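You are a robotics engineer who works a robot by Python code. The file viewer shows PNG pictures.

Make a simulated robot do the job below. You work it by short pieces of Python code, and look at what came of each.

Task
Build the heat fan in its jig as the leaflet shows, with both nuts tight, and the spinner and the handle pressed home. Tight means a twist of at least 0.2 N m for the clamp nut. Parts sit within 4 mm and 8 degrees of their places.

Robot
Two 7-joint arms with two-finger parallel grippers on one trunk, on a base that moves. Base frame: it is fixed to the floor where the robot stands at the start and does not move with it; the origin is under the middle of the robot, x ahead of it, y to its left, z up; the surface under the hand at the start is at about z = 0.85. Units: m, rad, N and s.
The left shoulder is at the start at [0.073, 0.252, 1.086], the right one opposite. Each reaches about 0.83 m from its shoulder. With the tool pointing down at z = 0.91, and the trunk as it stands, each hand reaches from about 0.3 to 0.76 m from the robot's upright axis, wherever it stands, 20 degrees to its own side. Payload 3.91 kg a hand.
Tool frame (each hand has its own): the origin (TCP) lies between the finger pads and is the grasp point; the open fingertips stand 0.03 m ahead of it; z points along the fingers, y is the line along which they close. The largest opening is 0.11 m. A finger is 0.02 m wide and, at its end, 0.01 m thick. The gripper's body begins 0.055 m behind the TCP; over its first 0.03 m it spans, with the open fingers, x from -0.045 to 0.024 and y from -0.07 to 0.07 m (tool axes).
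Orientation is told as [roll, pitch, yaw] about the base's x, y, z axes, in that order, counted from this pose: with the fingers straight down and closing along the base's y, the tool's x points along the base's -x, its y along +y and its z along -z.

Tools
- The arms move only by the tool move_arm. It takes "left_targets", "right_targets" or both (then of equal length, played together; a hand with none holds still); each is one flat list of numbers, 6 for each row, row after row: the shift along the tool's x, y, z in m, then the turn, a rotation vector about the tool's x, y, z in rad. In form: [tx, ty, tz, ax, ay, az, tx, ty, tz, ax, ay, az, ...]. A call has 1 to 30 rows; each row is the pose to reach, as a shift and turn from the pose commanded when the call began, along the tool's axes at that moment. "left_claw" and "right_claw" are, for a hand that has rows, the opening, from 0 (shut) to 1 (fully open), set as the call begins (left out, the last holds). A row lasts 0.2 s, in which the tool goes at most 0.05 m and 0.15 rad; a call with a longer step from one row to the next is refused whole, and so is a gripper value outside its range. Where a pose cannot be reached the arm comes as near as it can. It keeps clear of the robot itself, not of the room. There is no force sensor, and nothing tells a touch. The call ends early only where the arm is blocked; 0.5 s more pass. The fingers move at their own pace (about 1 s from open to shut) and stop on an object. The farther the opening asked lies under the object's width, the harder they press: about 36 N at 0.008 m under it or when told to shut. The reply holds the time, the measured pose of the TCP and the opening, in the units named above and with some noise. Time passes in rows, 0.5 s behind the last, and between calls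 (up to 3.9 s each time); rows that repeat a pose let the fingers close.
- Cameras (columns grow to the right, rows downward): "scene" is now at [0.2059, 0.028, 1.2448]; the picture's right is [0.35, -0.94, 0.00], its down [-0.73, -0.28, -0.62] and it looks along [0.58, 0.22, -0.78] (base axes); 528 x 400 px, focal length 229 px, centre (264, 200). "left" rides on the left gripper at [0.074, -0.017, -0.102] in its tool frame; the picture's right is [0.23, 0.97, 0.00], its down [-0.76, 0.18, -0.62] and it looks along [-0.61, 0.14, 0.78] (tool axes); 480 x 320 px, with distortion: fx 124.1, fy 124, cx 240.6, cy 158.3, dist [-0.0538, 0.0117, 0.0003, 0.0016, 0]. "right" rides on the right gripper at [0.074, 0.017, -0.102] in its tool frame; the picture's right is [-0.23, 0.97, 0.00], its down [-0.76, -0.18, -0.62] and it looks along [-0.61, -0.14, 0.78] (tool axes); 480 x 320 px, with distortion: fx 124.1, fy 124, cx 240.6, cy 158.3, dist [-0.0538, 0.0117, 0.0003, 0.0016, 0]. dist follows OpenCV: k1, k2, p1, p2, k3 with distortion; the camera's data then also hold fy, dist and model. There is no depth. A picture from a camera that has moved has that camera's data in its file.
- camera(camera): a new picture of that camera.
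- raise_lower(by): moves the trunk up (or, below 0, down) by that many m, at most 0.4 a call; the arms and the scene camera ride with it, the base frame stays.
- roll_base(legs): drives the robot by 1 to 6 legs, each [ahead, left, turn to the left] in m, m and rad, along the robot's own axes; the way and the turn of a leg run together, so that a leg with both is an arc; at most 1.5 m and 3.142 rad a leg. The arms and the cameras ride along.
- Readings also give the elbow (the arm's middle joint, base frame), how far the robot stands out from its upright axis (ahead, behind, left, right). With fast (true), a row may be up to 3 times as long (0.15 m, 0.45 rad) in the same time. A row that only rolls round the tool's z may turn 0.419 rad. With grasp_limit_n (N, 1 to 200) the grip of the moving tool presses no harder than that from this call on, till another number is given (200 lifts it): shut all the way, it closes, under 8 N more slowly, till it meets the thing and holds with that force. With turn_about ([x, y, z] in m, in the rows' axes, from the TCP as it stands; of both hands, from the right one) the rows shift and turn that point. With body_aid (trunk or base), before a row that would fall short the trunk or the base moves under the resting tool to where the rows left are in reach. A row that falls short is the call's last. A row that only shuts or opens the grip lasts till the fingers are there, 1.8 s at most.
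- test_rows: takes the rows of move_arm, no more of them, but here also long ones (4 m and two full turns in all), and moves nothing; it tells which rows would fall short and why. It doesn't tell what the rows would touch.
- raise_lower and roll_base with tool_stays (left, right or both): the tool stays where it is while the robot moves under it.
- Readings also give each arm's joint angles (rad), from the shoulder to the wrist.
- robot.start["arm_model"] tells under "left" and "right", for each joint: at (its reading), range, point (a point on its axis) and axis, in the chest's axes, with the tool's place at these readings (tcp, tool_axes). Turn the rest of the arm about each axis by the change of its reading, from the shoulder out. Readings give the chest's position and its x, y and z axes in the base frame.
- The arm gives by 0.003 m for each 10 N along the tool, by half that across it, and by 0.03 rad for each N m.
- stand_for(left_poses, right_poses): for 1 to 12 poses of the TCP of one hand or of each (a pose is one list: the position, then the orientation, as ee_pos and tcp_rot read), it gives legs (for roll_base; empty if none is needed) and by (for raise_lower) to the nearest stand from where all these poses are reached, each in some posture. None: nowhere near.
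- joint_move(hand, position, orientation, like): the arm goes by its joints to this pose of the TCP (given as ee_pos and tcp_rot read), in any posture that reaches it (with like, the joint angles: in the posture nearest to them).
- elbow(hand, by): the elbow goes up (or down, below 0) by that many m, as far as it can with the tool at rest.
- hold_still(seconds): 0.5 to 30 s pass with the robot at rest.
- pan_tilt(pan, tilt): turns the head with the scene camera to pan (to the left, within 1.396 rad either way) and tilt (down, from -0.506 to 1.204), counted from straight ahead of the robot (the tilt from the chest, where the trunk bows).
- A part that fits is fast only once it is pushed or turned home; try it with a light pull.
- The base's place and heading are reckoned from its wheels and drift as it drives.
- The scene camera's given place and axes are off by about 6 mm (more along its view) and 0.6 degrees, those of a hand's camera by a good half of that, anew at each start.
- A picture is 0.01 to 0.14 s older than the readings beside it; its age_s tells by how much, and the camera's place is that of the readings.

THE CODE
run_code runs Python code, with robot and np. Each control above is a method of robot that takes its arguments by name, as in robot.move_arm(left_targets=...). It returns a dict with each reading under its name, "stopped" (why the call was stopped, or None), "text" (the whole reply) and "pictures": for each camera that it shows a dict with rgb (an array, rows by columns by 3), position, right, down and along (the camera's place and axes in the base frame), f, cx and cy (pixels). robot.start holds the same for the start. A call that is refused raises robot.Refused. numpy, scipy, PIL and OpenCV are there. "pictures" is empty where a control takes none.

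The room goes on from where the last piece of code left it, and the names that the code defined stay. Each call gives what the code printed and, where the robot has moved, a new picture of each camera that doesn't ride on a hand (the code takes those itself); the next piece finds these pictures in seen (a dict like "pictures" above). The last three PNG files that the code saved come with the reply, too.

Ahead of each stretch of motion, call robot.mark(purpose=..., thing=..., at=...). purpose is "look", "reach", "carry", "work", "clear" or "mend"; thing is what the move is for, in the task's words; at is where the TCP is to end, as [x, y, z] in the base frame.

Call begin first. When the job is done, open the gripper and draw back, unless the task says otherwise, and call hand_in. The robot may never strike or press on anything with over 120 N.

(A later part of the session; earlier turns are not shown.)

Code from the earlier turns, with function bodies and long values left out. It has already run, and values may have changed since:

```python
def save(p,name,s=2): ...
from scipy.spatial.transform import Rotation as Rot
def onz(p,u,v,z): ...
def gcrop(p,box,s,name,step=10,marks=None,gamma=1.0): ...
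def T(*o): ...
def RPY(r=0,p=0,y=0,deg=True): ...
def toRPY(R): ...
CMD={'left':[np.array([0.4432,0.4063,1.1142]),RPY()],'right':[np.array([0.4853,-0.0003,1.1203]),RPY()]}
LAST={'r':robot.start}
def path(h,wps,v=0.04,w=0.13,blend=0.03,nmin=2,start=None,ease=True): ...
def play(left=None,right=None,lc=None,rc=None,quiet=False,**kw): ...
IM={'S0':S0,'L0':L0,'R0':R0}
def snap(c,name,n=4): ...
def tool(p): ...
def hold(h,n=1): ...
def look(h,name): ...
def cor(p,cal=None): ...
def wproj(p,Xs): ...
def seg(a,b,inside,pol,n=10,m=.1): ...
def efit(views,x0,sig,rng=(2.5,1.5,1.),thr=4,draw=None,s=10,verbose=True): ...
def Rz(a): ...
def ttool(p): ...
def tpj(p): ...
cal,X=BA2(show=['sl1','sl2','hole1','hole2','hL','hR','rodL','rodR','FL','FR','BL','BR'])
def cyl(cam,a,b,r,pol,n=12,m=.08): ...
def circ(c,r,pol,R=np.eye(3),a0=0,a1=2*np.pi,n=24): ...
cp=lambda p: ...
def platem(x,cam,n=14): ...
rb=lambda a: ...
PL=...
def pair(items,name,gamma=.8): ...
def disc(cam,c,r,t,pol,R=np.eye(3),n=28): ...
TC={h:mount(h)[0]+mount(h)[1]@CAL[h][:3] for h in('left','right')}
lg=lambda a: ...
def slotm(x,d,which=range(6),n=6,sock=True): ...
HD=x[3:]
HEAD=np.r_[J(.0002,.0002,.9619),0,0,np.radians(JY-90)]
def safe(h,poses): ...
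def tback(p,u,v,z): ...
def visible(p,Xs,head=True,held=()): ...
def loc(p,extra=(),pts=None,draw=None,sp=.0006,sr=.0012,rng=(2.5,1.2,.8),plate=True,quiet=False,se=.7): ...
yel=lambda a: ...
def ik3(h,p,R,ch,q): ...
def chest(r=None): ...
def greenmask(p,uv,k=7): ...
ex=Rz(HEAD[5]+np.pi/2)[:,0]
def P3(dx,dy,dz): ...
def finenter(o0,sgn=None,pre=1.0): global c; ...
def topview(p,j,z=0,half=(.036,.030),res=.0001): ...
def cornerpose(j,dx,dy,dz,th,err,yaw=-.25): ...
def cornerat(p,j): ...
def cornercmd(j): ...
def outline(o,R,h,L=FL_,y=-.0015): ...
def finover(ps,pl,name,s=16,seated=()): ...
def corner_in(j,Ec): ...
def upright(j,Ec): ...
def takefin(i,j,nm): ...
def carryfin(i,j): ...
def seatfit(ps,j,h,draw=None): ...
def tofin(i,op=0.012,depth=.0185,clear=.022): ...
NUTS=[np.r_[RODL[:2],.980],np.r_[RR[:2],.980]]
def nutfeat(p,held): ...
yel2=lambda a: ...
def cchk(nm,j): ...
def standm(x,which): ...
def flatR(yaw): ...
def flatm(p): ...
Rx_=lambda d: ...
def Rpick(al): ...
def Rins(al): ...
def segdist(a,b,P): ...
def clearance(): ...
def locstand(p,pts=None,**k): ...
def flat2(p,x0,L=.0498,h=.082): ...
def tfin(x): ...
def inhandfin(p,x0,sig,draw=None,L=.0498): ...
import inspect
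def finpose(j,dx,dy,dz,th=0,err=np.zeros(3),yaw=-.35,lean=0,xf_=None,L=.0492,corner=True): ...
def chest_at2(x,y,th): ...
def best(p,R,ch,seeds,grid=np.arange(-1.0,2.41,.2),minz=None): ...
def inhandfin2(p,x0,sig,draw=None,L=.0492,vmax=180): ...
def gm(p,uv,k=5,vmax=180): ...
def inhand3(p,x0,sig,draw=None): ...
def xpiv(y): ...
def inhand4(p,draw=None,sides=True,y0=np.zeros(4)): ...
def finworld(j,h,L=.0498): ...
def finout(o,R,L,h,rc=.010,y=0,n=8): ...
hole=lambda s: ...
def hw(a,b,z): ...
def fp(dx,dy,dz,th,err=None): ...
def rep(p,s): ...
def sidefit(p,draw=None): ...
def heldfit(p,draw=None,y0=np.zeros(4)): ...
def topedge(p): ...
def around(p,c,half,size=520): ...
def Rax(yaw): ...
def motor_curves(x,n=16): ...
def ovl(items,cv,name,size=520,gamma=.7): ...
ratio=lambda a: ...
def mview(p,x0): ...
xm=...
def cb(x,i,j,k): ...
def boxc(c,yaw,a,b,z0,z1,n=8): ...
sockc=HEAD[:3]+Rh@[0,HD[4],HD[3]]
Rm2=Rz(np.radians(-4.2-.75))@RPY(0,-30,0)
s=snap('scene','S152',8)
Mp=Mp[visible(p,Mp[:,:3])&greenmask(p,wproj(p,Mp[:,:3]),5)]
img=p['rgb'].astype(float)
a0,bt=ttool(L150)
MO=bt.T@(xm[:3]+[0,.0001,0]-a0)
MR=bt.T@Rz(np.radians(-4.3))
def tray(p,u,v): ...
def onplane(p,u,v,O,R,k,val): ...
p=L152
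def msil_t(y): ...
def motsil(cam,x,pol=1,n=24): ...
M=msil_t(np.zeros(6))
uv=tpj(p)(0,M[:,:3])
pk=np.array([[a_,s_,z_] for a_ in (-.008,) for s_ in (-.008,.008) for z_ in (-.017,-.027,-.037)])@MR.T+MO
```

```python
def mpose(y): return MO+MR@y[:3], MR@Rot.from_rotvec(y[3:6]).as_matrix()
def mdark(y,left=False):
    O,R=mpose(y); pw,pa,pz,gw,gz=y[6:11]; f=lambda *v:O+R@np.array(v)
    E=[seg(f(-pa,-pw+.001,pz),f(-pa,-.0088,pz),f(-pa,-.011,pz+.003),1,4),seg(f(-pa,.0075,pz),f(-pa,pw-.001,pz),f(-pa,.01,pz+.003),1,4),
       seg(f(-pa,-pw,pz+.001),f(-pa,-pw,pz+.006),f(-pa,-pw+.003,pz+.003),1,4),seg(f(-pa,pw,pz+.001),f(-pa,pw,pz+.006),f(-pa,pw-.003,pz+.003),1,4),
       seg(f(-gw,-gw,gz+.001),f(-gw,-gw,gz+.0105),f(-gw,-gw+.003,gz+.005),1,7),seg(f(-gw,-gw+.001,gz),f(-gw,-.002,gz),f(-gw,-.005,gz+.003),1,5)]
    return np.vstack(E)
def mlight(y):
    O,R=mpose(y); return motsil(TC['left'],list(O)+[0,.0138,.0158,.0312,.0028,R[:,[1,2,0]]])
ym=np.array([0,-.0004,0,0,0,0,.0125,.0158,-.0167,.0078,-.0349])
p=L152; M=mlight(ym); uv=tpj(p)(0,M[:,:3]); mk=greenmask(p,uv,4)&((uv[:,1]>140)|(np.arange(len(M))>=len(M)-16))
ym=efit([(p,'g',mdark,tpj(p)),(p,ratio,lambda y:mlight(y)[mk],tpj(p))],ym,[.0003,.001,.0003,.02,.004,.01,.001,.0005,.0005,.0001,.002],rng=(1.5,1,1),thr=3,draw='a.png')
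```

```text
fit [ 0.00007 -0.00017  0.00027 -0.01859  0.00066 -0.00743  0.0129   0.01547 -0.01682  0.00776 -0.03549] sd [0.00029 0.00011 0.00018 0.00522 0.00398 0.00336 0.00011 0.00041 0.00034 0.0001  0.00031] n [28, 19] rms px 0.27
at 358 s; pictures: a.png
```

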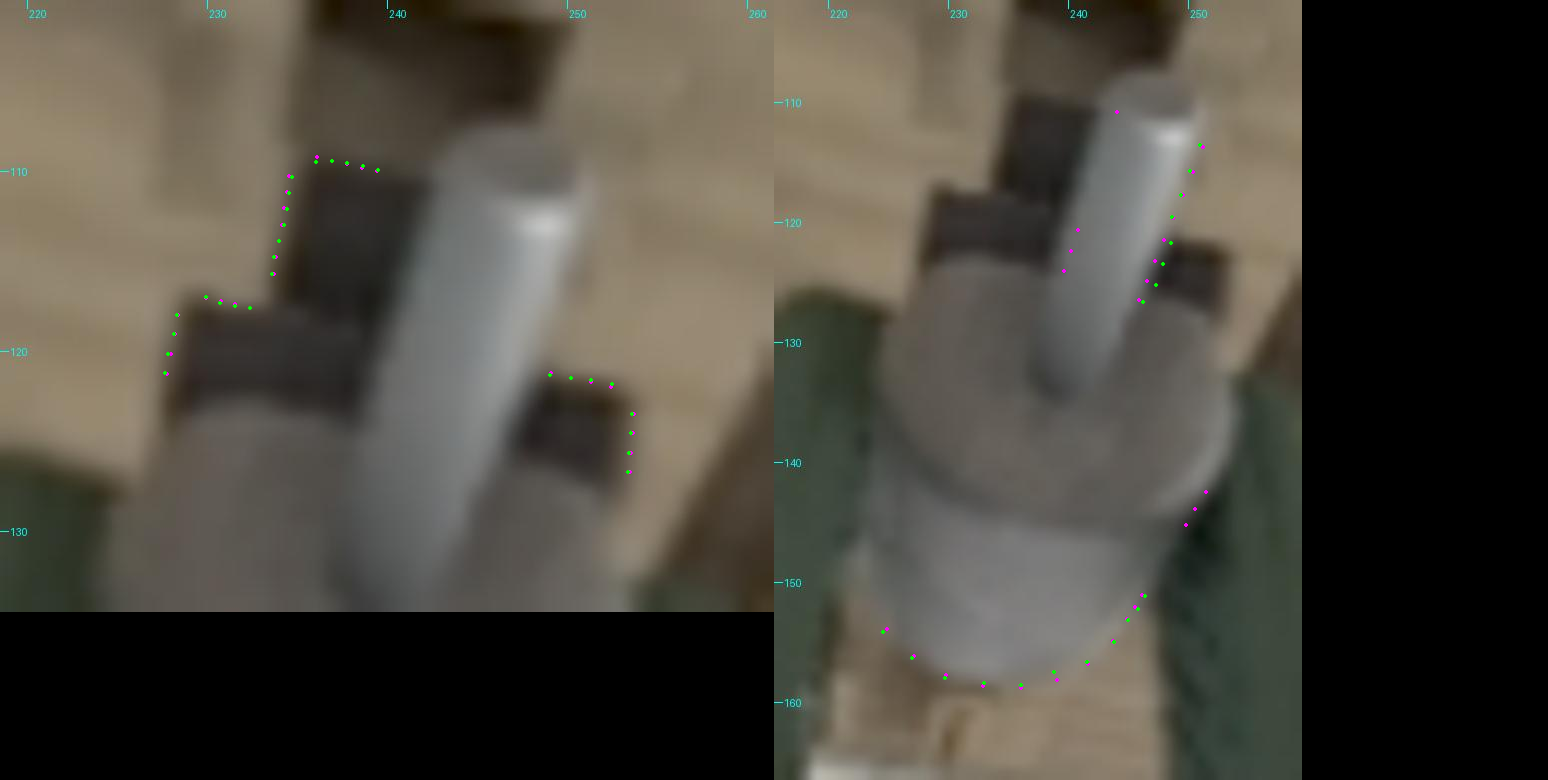

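```python
ym_=ym.copy(); ym_[3]=-.013; ym_[1]-=.0056*.035; ym_[5]=-.004
O_m,R_m=mpose(ym_); CT=O_m+R_m@[-ym[9],-ym[9],ym[10]]; print(CT, mpose(ym)[0]+mpose(ym)[1]@[-ym[9],-ym[9],ym[10]])
RJ=Rz(HEAD[5]+np.pi/2); SC=sockc+RJ@[-HD[5],-HD[5],0]
Eo=np.array([.0005,-.001,.001]); ER=Rot.from_rotvec([-.005,0,.008]).as_matrix()
def mp(da,ds,dz,pit=0,rol=0):
    Rw=RJ@Rot.from_rotvec(np.radians([rol,-pit,0])).as_matrix(); R=Rw@R_m.T
    return (SC+RJ@np.array([da,ds,dz])*1e-3-R@CT-Eo, ER.T@R)
def mcorner(p):
    a,b=ttool(p); return np.round(RJ.T@(a+b@CT-SC)*1e3,2), np.round(np.degrees(Rot.from_matrix(RJ.T@b@R_m).as_rotvec()),2)
Ph,Rh2=mp(1.8,1.8,4,5,5); print(Ph,np.degrees(toRPY(Rh2)))
pp=path('left',[((.405,.075,1.03),None),(Ph+[-.003,0,.022],Rh2)],v=.035,blend=.03); pp+=path('left',[(Ph,Rh2)],v=.011,start=pp[-1])
for P_,R_ in pp: print(np.round(P_+R_@CT,3),end=' ')
r=play(left=safe('left',pp)); clearance()
p=look('left','L153'); save(p,'b.png',3)
M=slotm(HEAD,HD,[],sock=True); gcrop(p,(205,85,285,165),14,'a.png',gamma=.5,step=5,marks=wproj(p,M[:,:3])); print(mcorner(p))
```

```text
[ 0.02537 -0.00832  0.04546] [ 0.02537 -0.00829  0.0454 ]
[0.45615 0.18488 1.02793] [  6.95235 -34.7854   -8.69842]
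[0.391 0.042 0.914] [0.397 0.053 0.94 ] [0.404 0.066 0.967] [0.416 0.09  0.982] [0.43  0.12  0.987] [0.444 0.151 0.992] [0.454 0.172 0.996] [0.458 0.181 0.998] [0.459 0.181 0.993] [0.46  0.181 0.985] [0.461 0.181 0.978] [0.461 0.181 0.976] left pos [0.4555 0.1856 1.0271] err mm [-0.6  0.7 -0.8] rot err [-0.006 -0.009  0.012] open 0.0267 q [0.194, 1.531, 0.684, 1.525, 1.374, -1.299, 0.068]
t 360.8 stopped None chest [-0.1306, -0.3617, 1.095] base [-0.1812, -0.3489, -0.246]
elbow [0.053 0.199 1.082] wrist [0.344 0.178 1.182] forearm axis to fins 0.202
L153 tool [0.45636 0.18641 1.02766] [  6.64 -35.24  -7.76] cmd-err mm [ 0.2  1.5 -0.3] rot [-0.0055 -0.0072  0.0132]
(array([1.71, 4.34, 2.77]), array([ 5.02, -5.4 ,  0.32]))
at 361 s; pictures: scene, b.png, a.png
```

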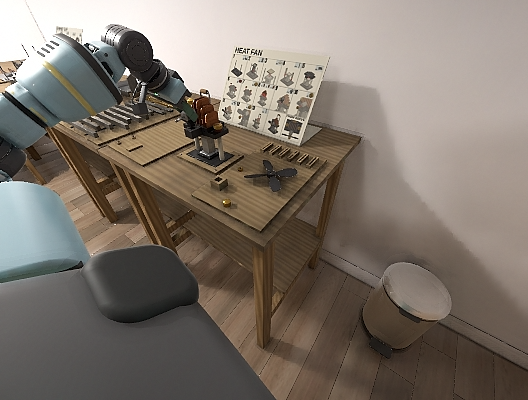

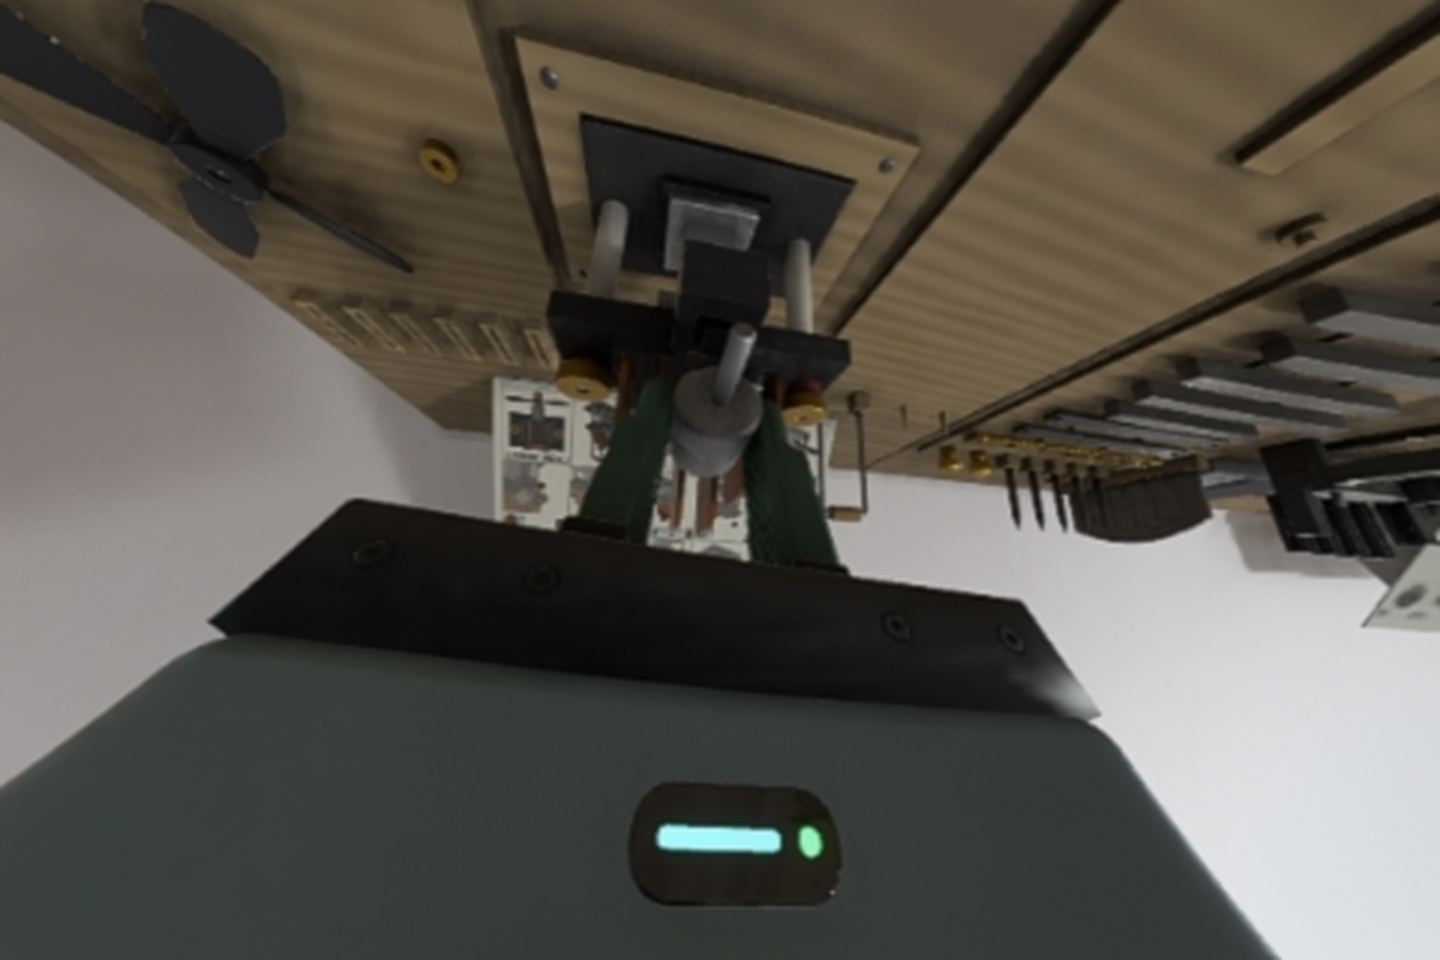

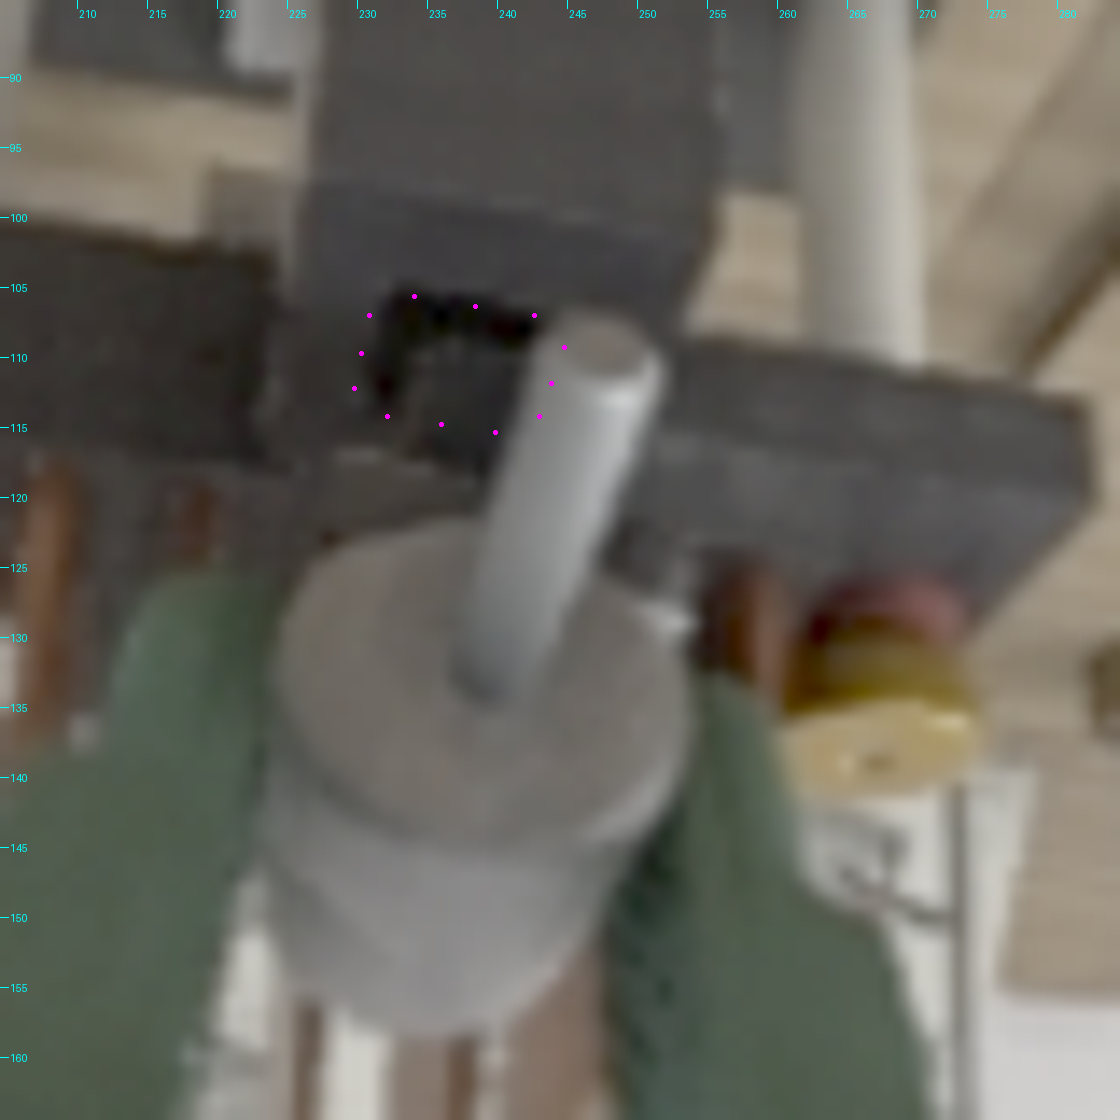

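```python
def motbox(): return [([-.014,-.015,.003],[.016,.015,.04])]
def locsock(p,draw=None):
    Mp=platem(PL,cp(p),24); uv=wproj(p,Mp[:,:3]); Mp=Mp[visible(p,Mp[:,:3])&greenmask(p,uv,5)&(uv[:,1]<85)]
    f=lambda a,s_,z=0:sockc+RJ@[a,s_,z]; h=HD[5]
    Ms=np.vstack([seg(f(-h,-h+.001),f(-h,h-.005),f(-h+.003,0),1,7),seg(f(-h+.001,-h),f(h-.005,-h),f(0,-h+.003),1,6)])
    for k in (0,): 
        t=Ms[:,3:6]-Ms[:,:3]; t/=np.linalg.norm(t,axis=1)[:,None]; v=Ms[:,6:9]-Ms[:,:3]; v-=t*(v*t).sum(1)[:,None]; Ms[:,6:9]=Ms[:,:3]+v
    loc(p,[(rb,Mp),(lg,Ms)],plate=False,sp=.0015,sr=.0015,rng=(2,1.2,1))
    if draw: gcrop(p,(218,92,262,128),32,draw,gamma=.35,step=2,marks=np.vstack([wproj(p,Ms[:,:3]),tpj(p)(0,mdark(ym)[:,:3])]))
    print(mcorner(p))
locsock(p,'a.png')
Mp=platem(PL,cp(p),24); gcrop(p,(170,5,310,145),8,'b.png',gamma=.6,marks=np.vstack([wproj(p,Mp[:,:3]),wproj(p,np.vstack([circ(c_,.0128,-1,n=16) for c_ in NUTS])[:,:3])]))
```

```text
L153 shift [-1.5 -1.1  1.4] [-0.0006  0.0006 -0.0002] n [52, 13] med px 0.10 
  true tool [0.45481 0.18529 1.02895] [  6.59 -35.21  -7.75] minus cmd [-1.3  0.4  1. ]
(array([0.22, 3.06, 4.06]), array([ 4.98, -5.37,  0.3 ]))
at 361 s; pictures: a.png, b.png
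```

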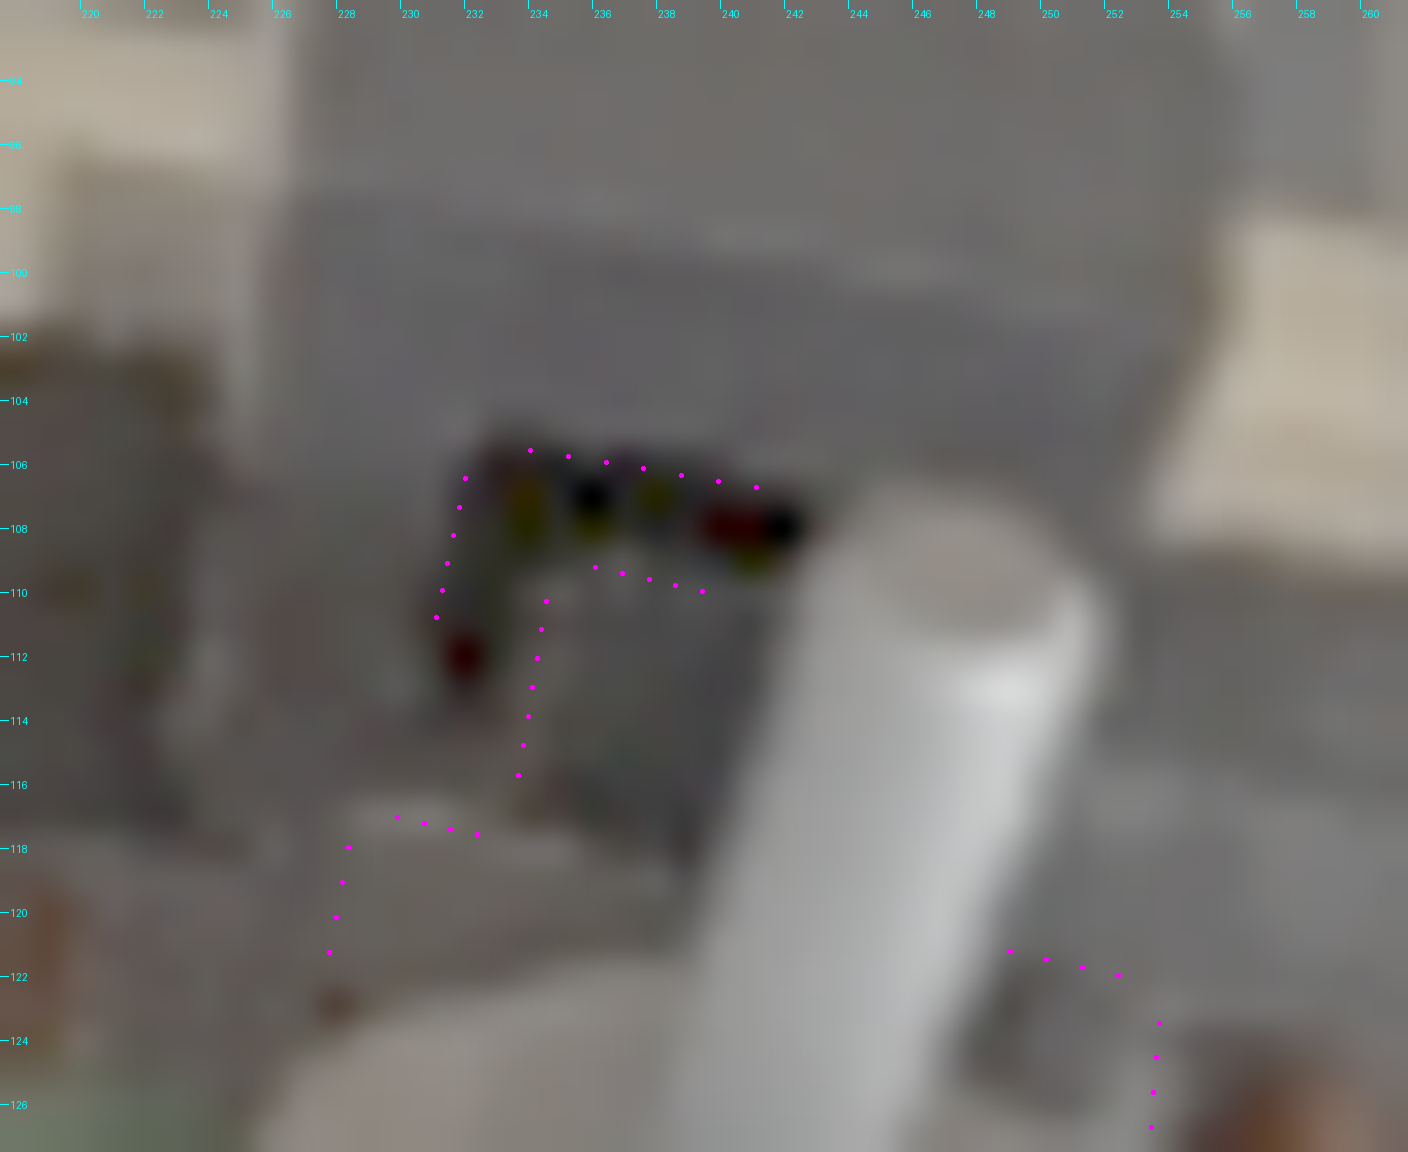

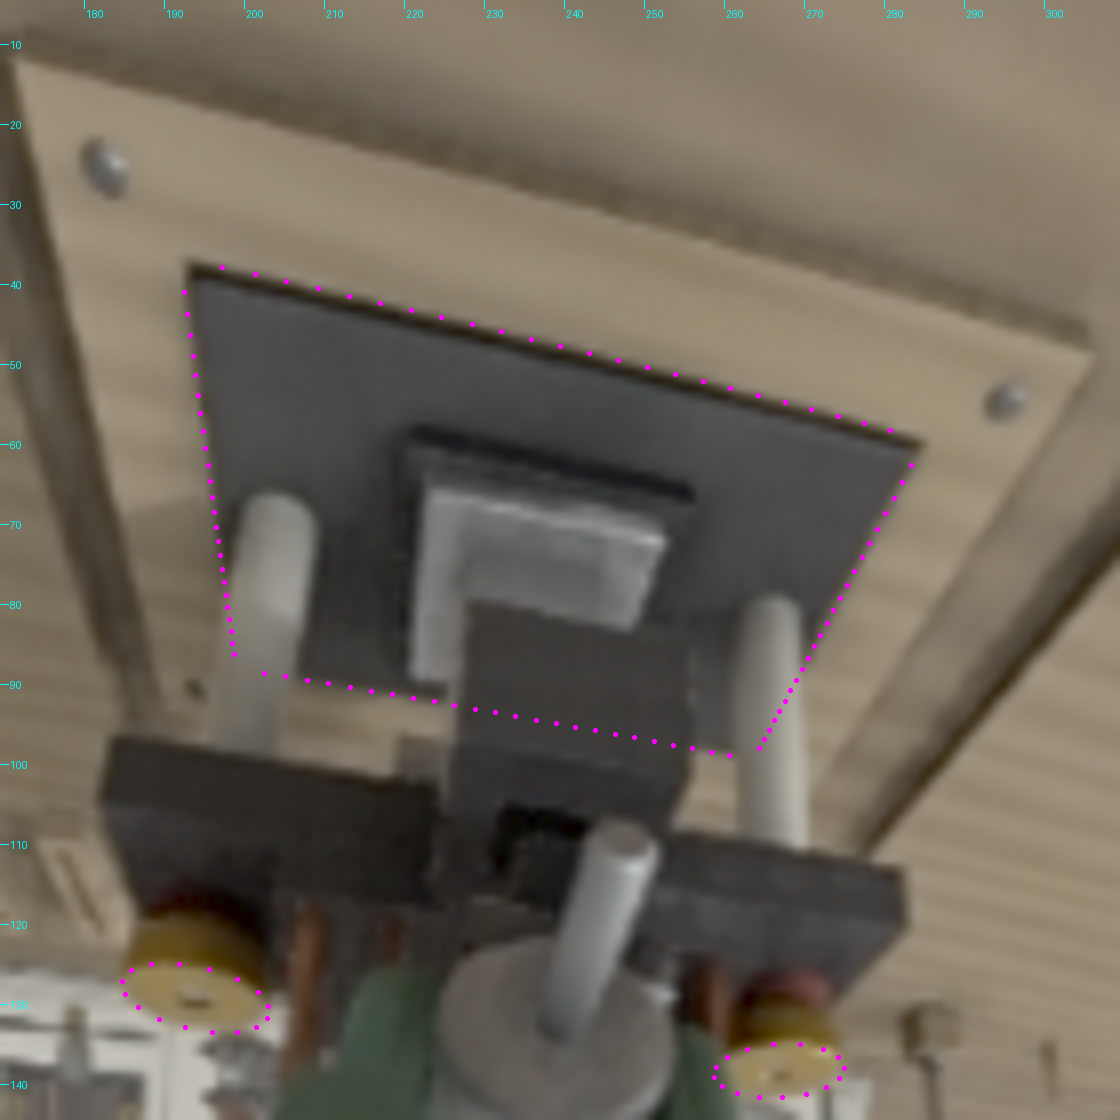

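```python
Eo=Eo+RJ@np.array([-1.5,1.25,.1])*1e-3; ER=Rot.from_rotvec([-.0055,-.005,.012]).as_matrix()
seq=[(1.3,2.3,2.8,5,5),(1.8,1.8,1,5,5),(1.8,1.8,-.5,5,5),(1.7,1.7,-1.3,5,5),(.9,.9,-1.6,5,5),(0,0,-1.9,5,5),(-.9,-.9,-2.1,5,5),(-1,-1,-2.4,4,4),(-1,-1,-2.7,2.7,2.7),(-.9,-.9,-3.1,1.4,1.4),(-.6,-.6,-3.8,.3,.3),(-.2,-.2,-5,0,0)]
r=play(left=[mp(*s_) for s_ in seq])
p=look('left','L154'); locsock(p,'a.png')
```

```text
left pos [0.4589 0.1863 1.0183] err mm [-1.4  0.4 -0.3] rot err [-0.004 -0.007  0.01 ] open 0.0267 q [0.145, 1.628, 0.63, 1.398, 1.564, -1.286, 0.021]
t 363.5 stopped None chest [-0.1306, -0.3616, 1.095] base [-0.1812, -0.3489, -0.246]
L154 tool [0.46068 0.18613 1.01823] [  0.53 -30.06  -4.96] cmd-err mm [ 0.4  0.3 -0.4] rot [-0.0051 -0.0063  0.0089]
L154 shift [-0.9 -0.1  1.1] [ 0.0003  0.0002 -0.0001] n [44, 9] med px 0.07 
  true tool [0.45977 0.18602 1.01928] [  0.55 -30.05  -4.97] minus cmd [-0.5  0.2  0.7]
(array([ 0.21, -0.34, -5.42]), array([ 0.04, -0.06, -0.19]))
at 364 s; pictures: scene, a.png
```

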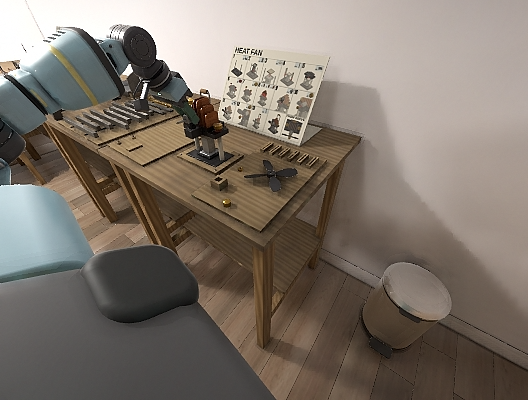

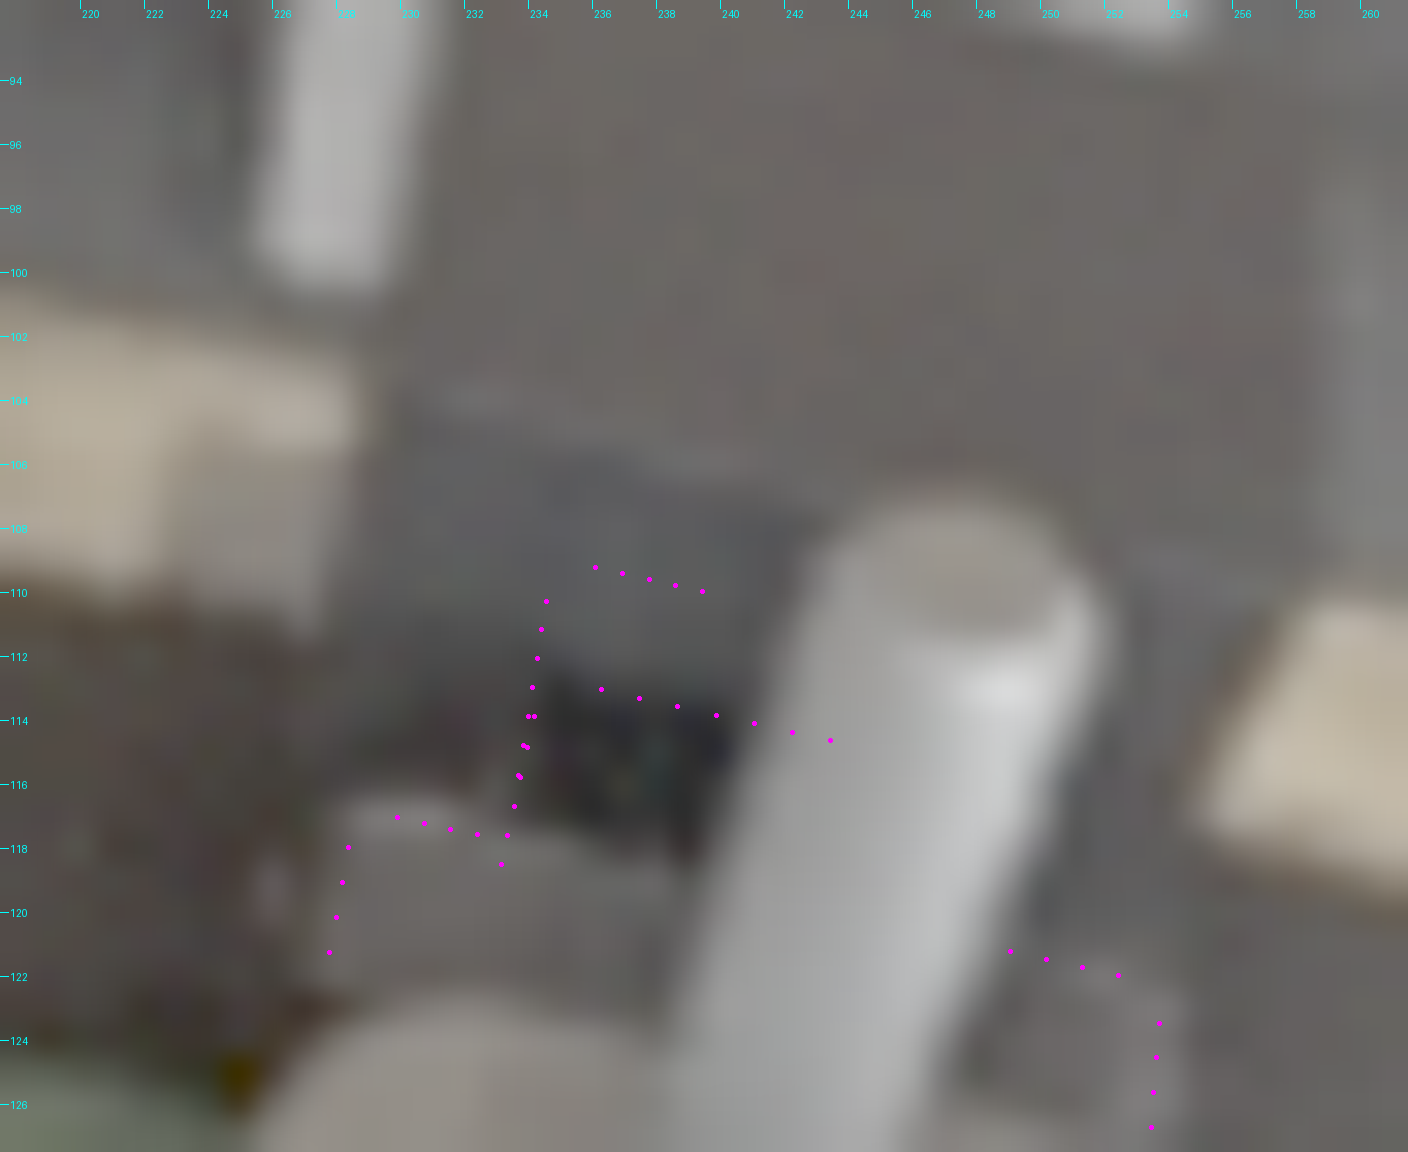

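```python
seq=[(-.2,.1,-7),(-.2,.2,-10.5),(-.2,.2,-14),(-.2,.2,-17),(-.2,.2,-19),(-.2,.2,-20.2)]
r=play(left=[mp(*s_) for s_ in seq])
p=look('left','L155')
def locplate(p,sp=.0012,nuts=True,vmax=100,held=()):
    Mp=platem(PL,cp(p),24); uv=wproj(p,Mp[:,:3]); Mp=Mp[visible(p,Mp[:,:3],held=held)&greenmask(p,uv,5)&(uv[:,1]<vmax)]
    ex_=[(rb,Mp)]
    if nuts: ex_.append(nutfeat(p,held))
    loc(p,[e for e in ex_ if len(e[1])],plate=False,sp=sp,sr=.0015,rng=(2,1.2,1))
locplate(p); print(mcorner(p))
gcrop(p,(190,85,300,165),12,'a.png',gamma=.45,step=5,marks=tpj(p)(0,mdark(ym)[:,:3]))
```

```text
left pos [0.46   0.1868 1.0044] err mm [-0.3  0.5  1. ] rot err [-0.004 -0.007  0.01 ] open 0.0267 q [0.133, 1.614, 0.614, 1.407, 1.557, -1.258, 0.023]
t 364.9 stopped None chest [-0.1307, -0.3617, 1.095] base [-0.1812, -0.3489, -0.246]
L155 tool [0.46049 0.18648 1.00504] [  0.62 -29.96  -4.97] cmd-err mm [0.2 0.2 1.6] rot [-0.0035 -0.0046  0.0095]
L155 shift [-0.8 -0.4  0.4] [-0.0002  0.0001 -0.0002] n [50, 8] med px 0.10 
  true tool [0.45972 0.18603 1.00544] [  0.61 -29.95  -4.97] minus cmd [-0.6 -0.2  2. ]
(array([  0.08,  -0.28, -19.28]), array([ 0.1 ,  0.03, -0.16]))
at 365 s; pictures: scene, a.png
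```

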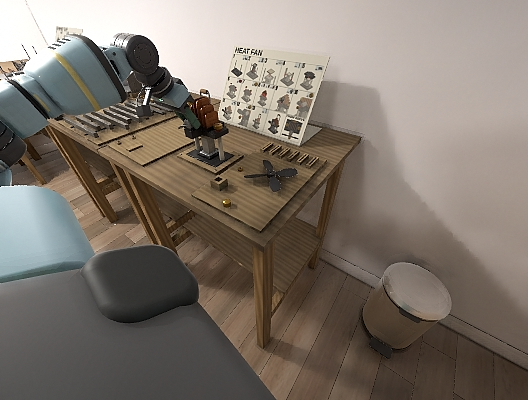

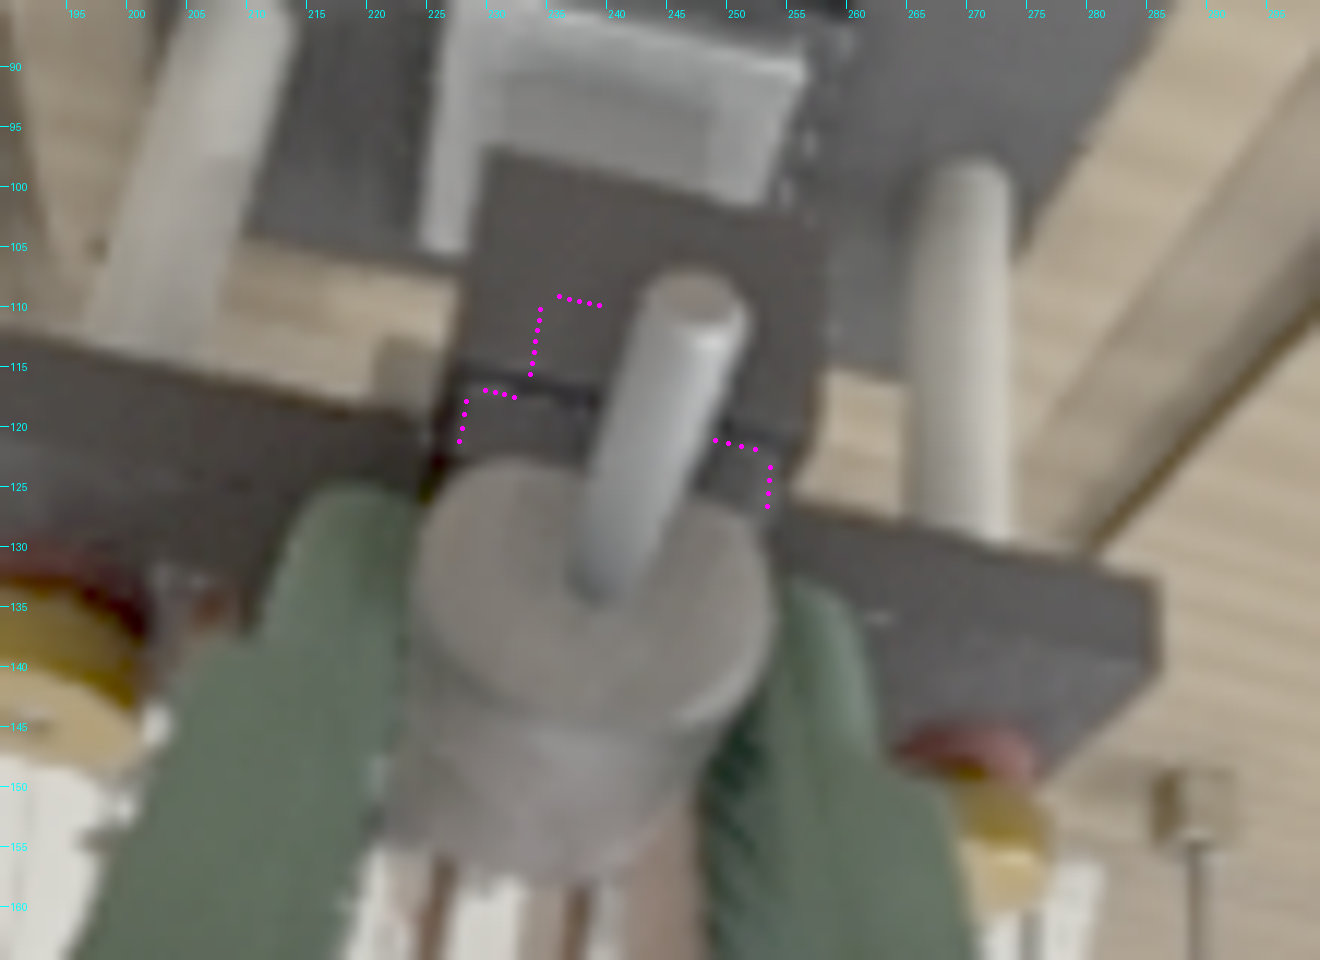

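```python
def views_of(c,keys=None,margin=14,n=14):
    out=[]
    for k,p in IM.items():
        if 'e' not in p or (keys and k not in keys): continue
        uv=np.ravel(wproj(p,c)); H,W=p['rgb'].shape[:2]; d=c-cp(p)
        if d@p['along']>0.45*np.linalg.norm(d) and margin<uv[0]<W-margin and margin<uv[1]<H-margin:
            if p['cam']!='scene' and uv[1]>150+(uv[0]-100)*.12: continue
            if not visible(p,np.array([c]))[0]: continue
            out.append((np.linalg.norm(d)/(124 if p['cam']!='scene' else 229),k,uv.round(0),np.round(cp(p),2)))
    out.sort(key=lambda t:t[0]); return out[:n]
for it in views_of(X['collar'],n=30): print(round(it[0]*1e3,2),*it[1:])
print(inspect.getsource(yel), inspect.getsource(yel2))
cc_=X['collar']; pair([around(IM[k],cc_,14,380) for k in ('L141','L153','L140','L134')],'a.png',gamma=.7)
```

```text
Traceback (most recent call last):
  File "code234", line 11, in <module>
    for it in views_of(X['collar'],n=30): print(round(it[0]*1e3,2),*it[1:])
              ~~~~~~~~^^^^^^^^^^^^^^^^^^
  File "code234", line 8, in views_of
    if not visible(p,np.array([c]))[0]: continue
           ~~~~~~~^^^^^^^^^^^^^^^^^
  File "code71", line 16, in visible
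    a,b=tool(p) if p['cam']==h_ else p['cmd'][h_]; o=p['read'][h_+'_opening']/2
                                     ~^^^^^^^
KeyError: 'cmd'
at 365 s; pictures: none, as the robot has not moved
```

```python
def views_of(c,keys=None,margin=14,n=14):
    out=[]
    for k,p in IM.items():
        if 'e' not in p or 'cmd' not in p or (keys and k not in keys): continue
        uv=np.ravel(wproj(p,c)); H,W=p['rgb'].shape[:2]; d=c-cp(p)
        if d@p['along']>0.45*np.linalg.norm(d) and margin<uv[0]<W-margin and margin<uv[1]<H-margin:
            if p['cam']!='scene' and uv[1]>150+(uv[0]-100)*.12: continue
            if not visible(p,np.array([c]))[0]: continue
            out.append((np.linalg.norm(d)/(124 if p['cam']!='scene' else 229),k,uv.round(0),np.round(cp(p),2)))
    out.sort(key=lambda t:t[0]); return out[:n]
for it in views_of(X['collar'],n=60): print(round(it[0]*1e3,2),*it[1:])
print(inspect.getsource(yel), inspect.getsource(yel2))
cc_=X['collar']; pair([around(IM[k],cc_,14,380) for k in ('L141','L153','L140','L134')],'a.png',gamma=.7)
```

```text
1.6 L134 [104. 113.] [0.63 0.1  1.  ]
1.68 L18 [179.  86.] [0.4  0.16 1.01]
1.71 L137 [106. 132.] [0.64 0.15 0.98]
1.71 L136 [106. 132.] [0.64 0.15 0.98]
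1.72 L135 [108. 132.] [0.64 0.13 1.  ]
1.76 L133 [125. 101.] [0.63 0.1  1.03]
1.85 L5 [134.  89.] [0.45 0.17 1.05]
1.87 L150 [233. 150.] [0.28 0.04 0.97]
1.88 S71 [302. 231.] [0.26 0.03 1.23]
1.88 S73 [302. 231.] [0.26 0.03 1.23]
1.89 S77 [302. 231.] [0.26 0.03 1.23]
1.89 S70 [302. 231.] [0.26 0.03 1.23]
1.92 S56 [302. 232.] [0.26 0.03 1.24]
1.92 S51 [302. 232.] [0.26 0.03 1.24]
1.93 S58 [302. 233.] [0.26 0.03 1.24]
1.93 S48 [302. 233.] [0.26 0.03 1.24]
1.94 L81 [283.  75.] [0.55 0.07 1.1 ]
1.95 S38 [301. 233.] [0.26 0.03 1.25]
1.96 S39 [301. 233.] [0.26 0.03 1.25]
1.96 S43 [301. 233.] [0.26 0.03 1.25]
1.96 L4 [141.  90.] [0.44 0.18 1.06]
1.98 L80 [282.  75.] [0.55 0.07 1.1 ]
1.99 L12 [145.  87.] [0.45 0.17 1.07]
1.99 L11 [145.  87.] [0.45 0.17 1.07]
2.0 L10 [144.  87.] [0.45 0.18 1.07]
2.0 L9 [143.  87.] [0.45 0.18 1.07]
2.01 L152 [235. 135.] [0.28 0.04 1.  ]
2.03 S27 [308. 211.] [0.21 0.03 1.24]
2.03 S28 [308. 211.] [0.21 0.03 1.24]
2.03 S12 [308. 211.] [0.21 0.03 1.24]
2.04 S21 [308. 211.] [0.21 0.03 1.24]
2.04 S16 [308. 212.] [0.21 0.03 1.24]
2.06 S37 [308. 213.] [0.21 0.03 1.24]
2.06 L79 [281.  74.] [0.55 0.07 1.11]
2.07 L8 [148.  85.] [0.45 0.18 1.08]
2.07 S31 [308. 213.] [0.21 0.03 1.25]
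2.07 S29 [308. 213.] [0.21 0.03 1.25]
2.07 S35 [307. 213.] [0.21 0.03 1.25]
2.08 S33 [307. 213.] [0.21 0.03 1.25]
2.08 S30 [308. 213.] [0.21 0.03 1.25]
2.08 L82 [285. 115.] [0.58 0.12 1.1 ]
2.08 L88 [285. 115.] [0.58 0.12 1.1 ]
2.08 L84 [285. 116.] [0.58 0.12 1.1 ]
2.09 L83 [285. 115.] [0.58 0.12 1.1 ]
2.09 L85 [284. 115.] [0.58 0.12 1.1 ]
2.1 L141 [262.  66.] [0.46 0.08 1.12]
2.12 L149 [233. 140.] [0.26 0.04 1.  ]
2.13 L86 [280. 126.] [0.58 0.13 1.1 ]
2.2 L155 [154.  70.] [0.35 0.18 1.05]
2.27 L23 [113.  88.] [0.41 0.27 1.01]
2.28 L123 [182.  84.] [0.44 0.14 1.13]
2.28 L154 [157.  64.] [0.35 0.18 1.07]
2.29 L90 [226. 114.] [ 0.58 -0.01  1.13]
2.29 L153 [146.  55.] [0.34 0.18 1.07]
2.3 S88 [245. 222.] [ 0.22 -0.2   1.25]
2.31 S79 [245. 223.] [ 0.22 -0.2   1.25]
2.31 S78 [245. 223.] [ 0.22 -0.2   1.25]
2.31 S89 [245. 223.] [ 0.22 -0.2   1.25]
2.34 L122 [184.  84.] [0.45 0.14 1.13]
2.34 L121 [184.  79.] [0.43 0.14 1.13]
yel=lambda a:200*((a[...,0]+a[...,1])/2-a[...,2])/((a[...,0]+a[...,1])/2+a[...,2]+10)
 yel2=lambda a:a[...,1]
at 365 s; pictures: a.png
```

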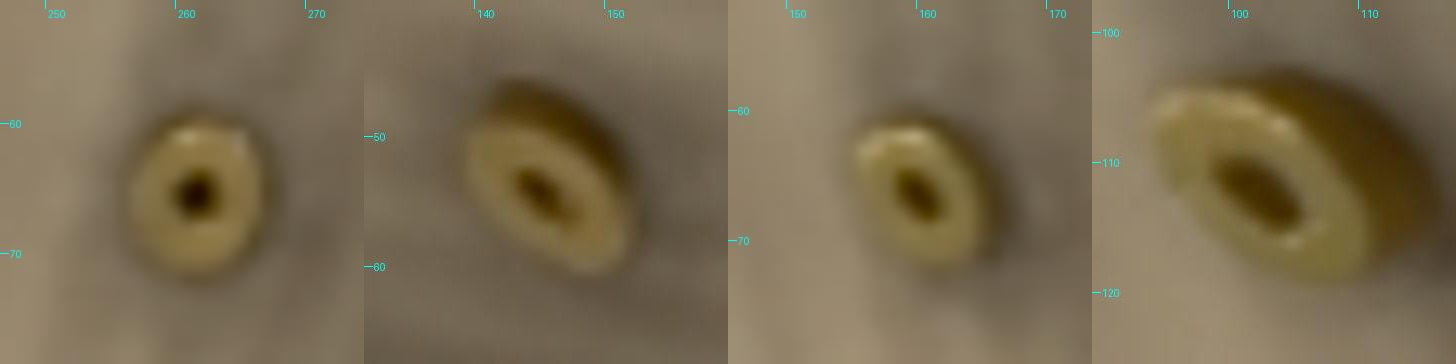

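```python
def colviews(keys):
    V=[]
    for k in keys:
        p=IM[k]; c=cp(p)
        V.append((p,yel,lambda x,c=c:disc(c,x[:3],x[3],x[2]-.86,-1,n=24)))
        V.append((p,'g',lambda x:circ(x[:3],x[4],1,n=12)))
    return V
xc_=efit(colviews(['L134','L141','L153','L155','L140','L81','L18','S70']),[.4927,.039,.8676,.009,.003],[.002,.002,.002,.002,.001],rng=(2,1.2,1),thr=3,draw=None)
ovl([(IM[k],cc_,14) for k in ('L134','L141','L153','L155','L81','L18')],[circ(xc_[:3],xc_[3],0)[:,:3],circ([*xc_[:2],.86],xc_[3],0)[:,:3],circ(xc_[:3],xc_[4],0,n=12)[:,:3]],'a.png',size=420)
sp0,_=T((L149,181,61),(L141,179.8,89),(IM['S139'],183.5,257)); print(sp0,_)
for it in views_of(sp0,n=12): print(round(it[0]*1e3,2),*it[1:])
```

```text
fit [0.49244 0.03924 0.86862 0.00671 0.00286] sd [0.00004 0.00005 0.00008 0.00005 0.00005] n [22, 11, 17, 12, 19, 12, 20, 12, 19, 12, 7, 12, 24, 12, 17, 12] rms px 0.42
[ 0.34736 -0.02494  0.87024] [array([ 1.2, -0.5]), array([0.2, 0.9]), array([-0.2, -0.1])]
1.07 L150 [162.  61.] [0.28 0.04 0.97]
1.29 L152 [176.  39.] [0.28 0.04 1.  ]
1.32 L149 [182.  61.] [0.26 0.04 1.  ]
1.64 S71 [321. 328.] [0.26 0.03 1.23]
1.64 S73 [321. 328.] [0.26 0.03 1.23]
1.65 S77 [320. 328.] [0.26 0.03 1.23]
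1.65 S70 [321. 328.] [0.26 0.03 1.23]
1.68 S56 [320. 327.] [0.26 0.03 1.24]
1.68 S51 [320. 327.] [0.26 0.03 1.24]
1.69 S48 [320. 327.] [0.26 0.03 1.24]
1.69 S58 [320. 327.] [0.26 0.03 1.24]
1.71 S38 [319. 327.] [0.26 0.03 1.25]
at 365 s; pictures: a.png
```

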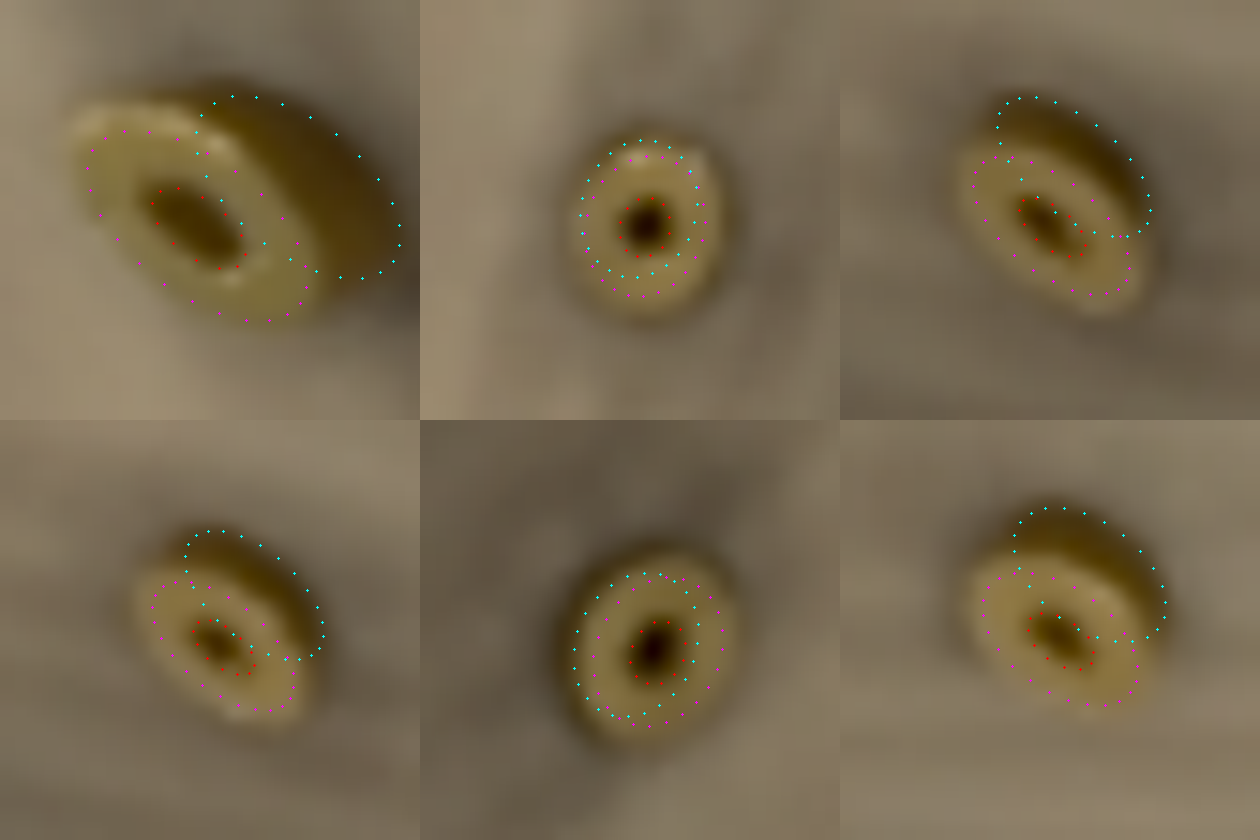

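```python
a,b=ttool(L155); MC=a+b@O_m; MRw=b@R_m; print(MC,np.degrees(Rot.from_matrix(RJ.T@MRw).as_rotvec()), RJ.T@(MC-sockc))
TIP=MC+RJ@[-.0474,0,0]; print('tip',TIP)
ch=chest(); qn=np.array(LAST['r']['left_joint angles'])
def fam(P,R,seed,grid=np.arange(-.6,2.5,.3)):
    q=np.array(seed,float); res=[]
    for side in (grid[grid>=seed[2]],grid[grid<seed[2]][::-1]):
        q=np.array(seed,float)
        for g in side:
            q[2]=g; q1,ok,pts=ik3('left',np.array(P),R,ch,q)
            if ok: q=q1; res.append((g,q1.copy(),pts[3]))
    for g,q1,e in sorted(res,key=lambda t:t[0]): print(np.round(q1,2),np.round(e,3))
RH=RJ@RPY(0,-90,0)
fam(TIP-ex*.03,RH,[0,1.3,.9,1.8,1.2,-.5,.3]); print()
fam(TIP-ex*.06,RH,[0,1.3,.9,1.8,1.2,-.5,.3]); print()
fam([.4925,.039,.89],RJ@RPY(0,0,0),[0,1.8,.6,1.5,1.5,-1.5,.3])
```

```text
[0.46818 0.1852  0.98881] [ 0.09995  0.03455 -0.15537] [-0.00013 -0.00062  0.01623]
tip [0.42093 0.18894 0.98881]
[-0.88  1.09  1.2   1.89  1.59  0.2  -0.16] [-0.1    0.21   1.054]
[-1.43  1.14  1.5   1.89  1.71  0.47 -0.1 ] [-0.075  0.212  1.126]
[-1.96  1.12  1.8   1.89  1.8   0.7  -0.02] [-0.039  0.201  1.182]
[-2.61  0.99  2.1   1.89  1.94  1.05  0.12] [0.035 0.161 1.245]

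[-0.86  0.99  1.2   1.96  1.4   0.17 -0.01] [-0.131  0.203  1.046]
[-1.5   1.06  1.5   1.96  1.66  0.53 -0.05] [-0.095  0.207  1.144]
[-2.1   1.04  1.8   1.96  1.79  0.85  0.03] [-0.039  0.189  1.213]
[-3.03  0.8   2.1   1.96  2.09  1.45  0.28] [0.111 0.104 1.273]

[-0.51  2.89 -0.6   1.17  3.61 -1.01 -0.63] [ 0.252 -0.091  1.222]
[-0.41  2.7  -0.3   1.17  3.15 -0.95 -0.36] [ 0.236 -0.036  1.234]
[-0.38  2.5   0.    1.17  2.7  -1.   -0.11] [0.22  0.017 1.223]
[-0.41  2.33  0.3   1.17  2.34 -1.11  0.06] [0.208 0.058 1.198]
[-0.51  2.2   0.6   1.17  2.08 -1.23  0.16] [0.2   0.084 1.169]
[-0.65  2.12  0.9   1.17  1.89 -1.34  0.21] [0.196 0.099 1.14 ]
[-0.82  2.07  1.2   1.17  1.74 -1.45  0.24] [0.193 0.107 1.113]
[-1.    2.05  1.5   1.17  1.6  -1.54  0.25] [0.192 0.11  1.089]
[-1.18  2.06  1.8   1.17  1.47 -1.63  0.25] [0.192 0.109 1.064]
[-1.36  2.09  2.1   1.17  1.33 -1.73  0.23] [0.193 0.103 1.039]
[-1.51  2.16  2.4   1.17  1.15 -1.84  0.19] [0.196 0.092 1.011]
at 365 s; pictures: none, as the robot has not moved
```

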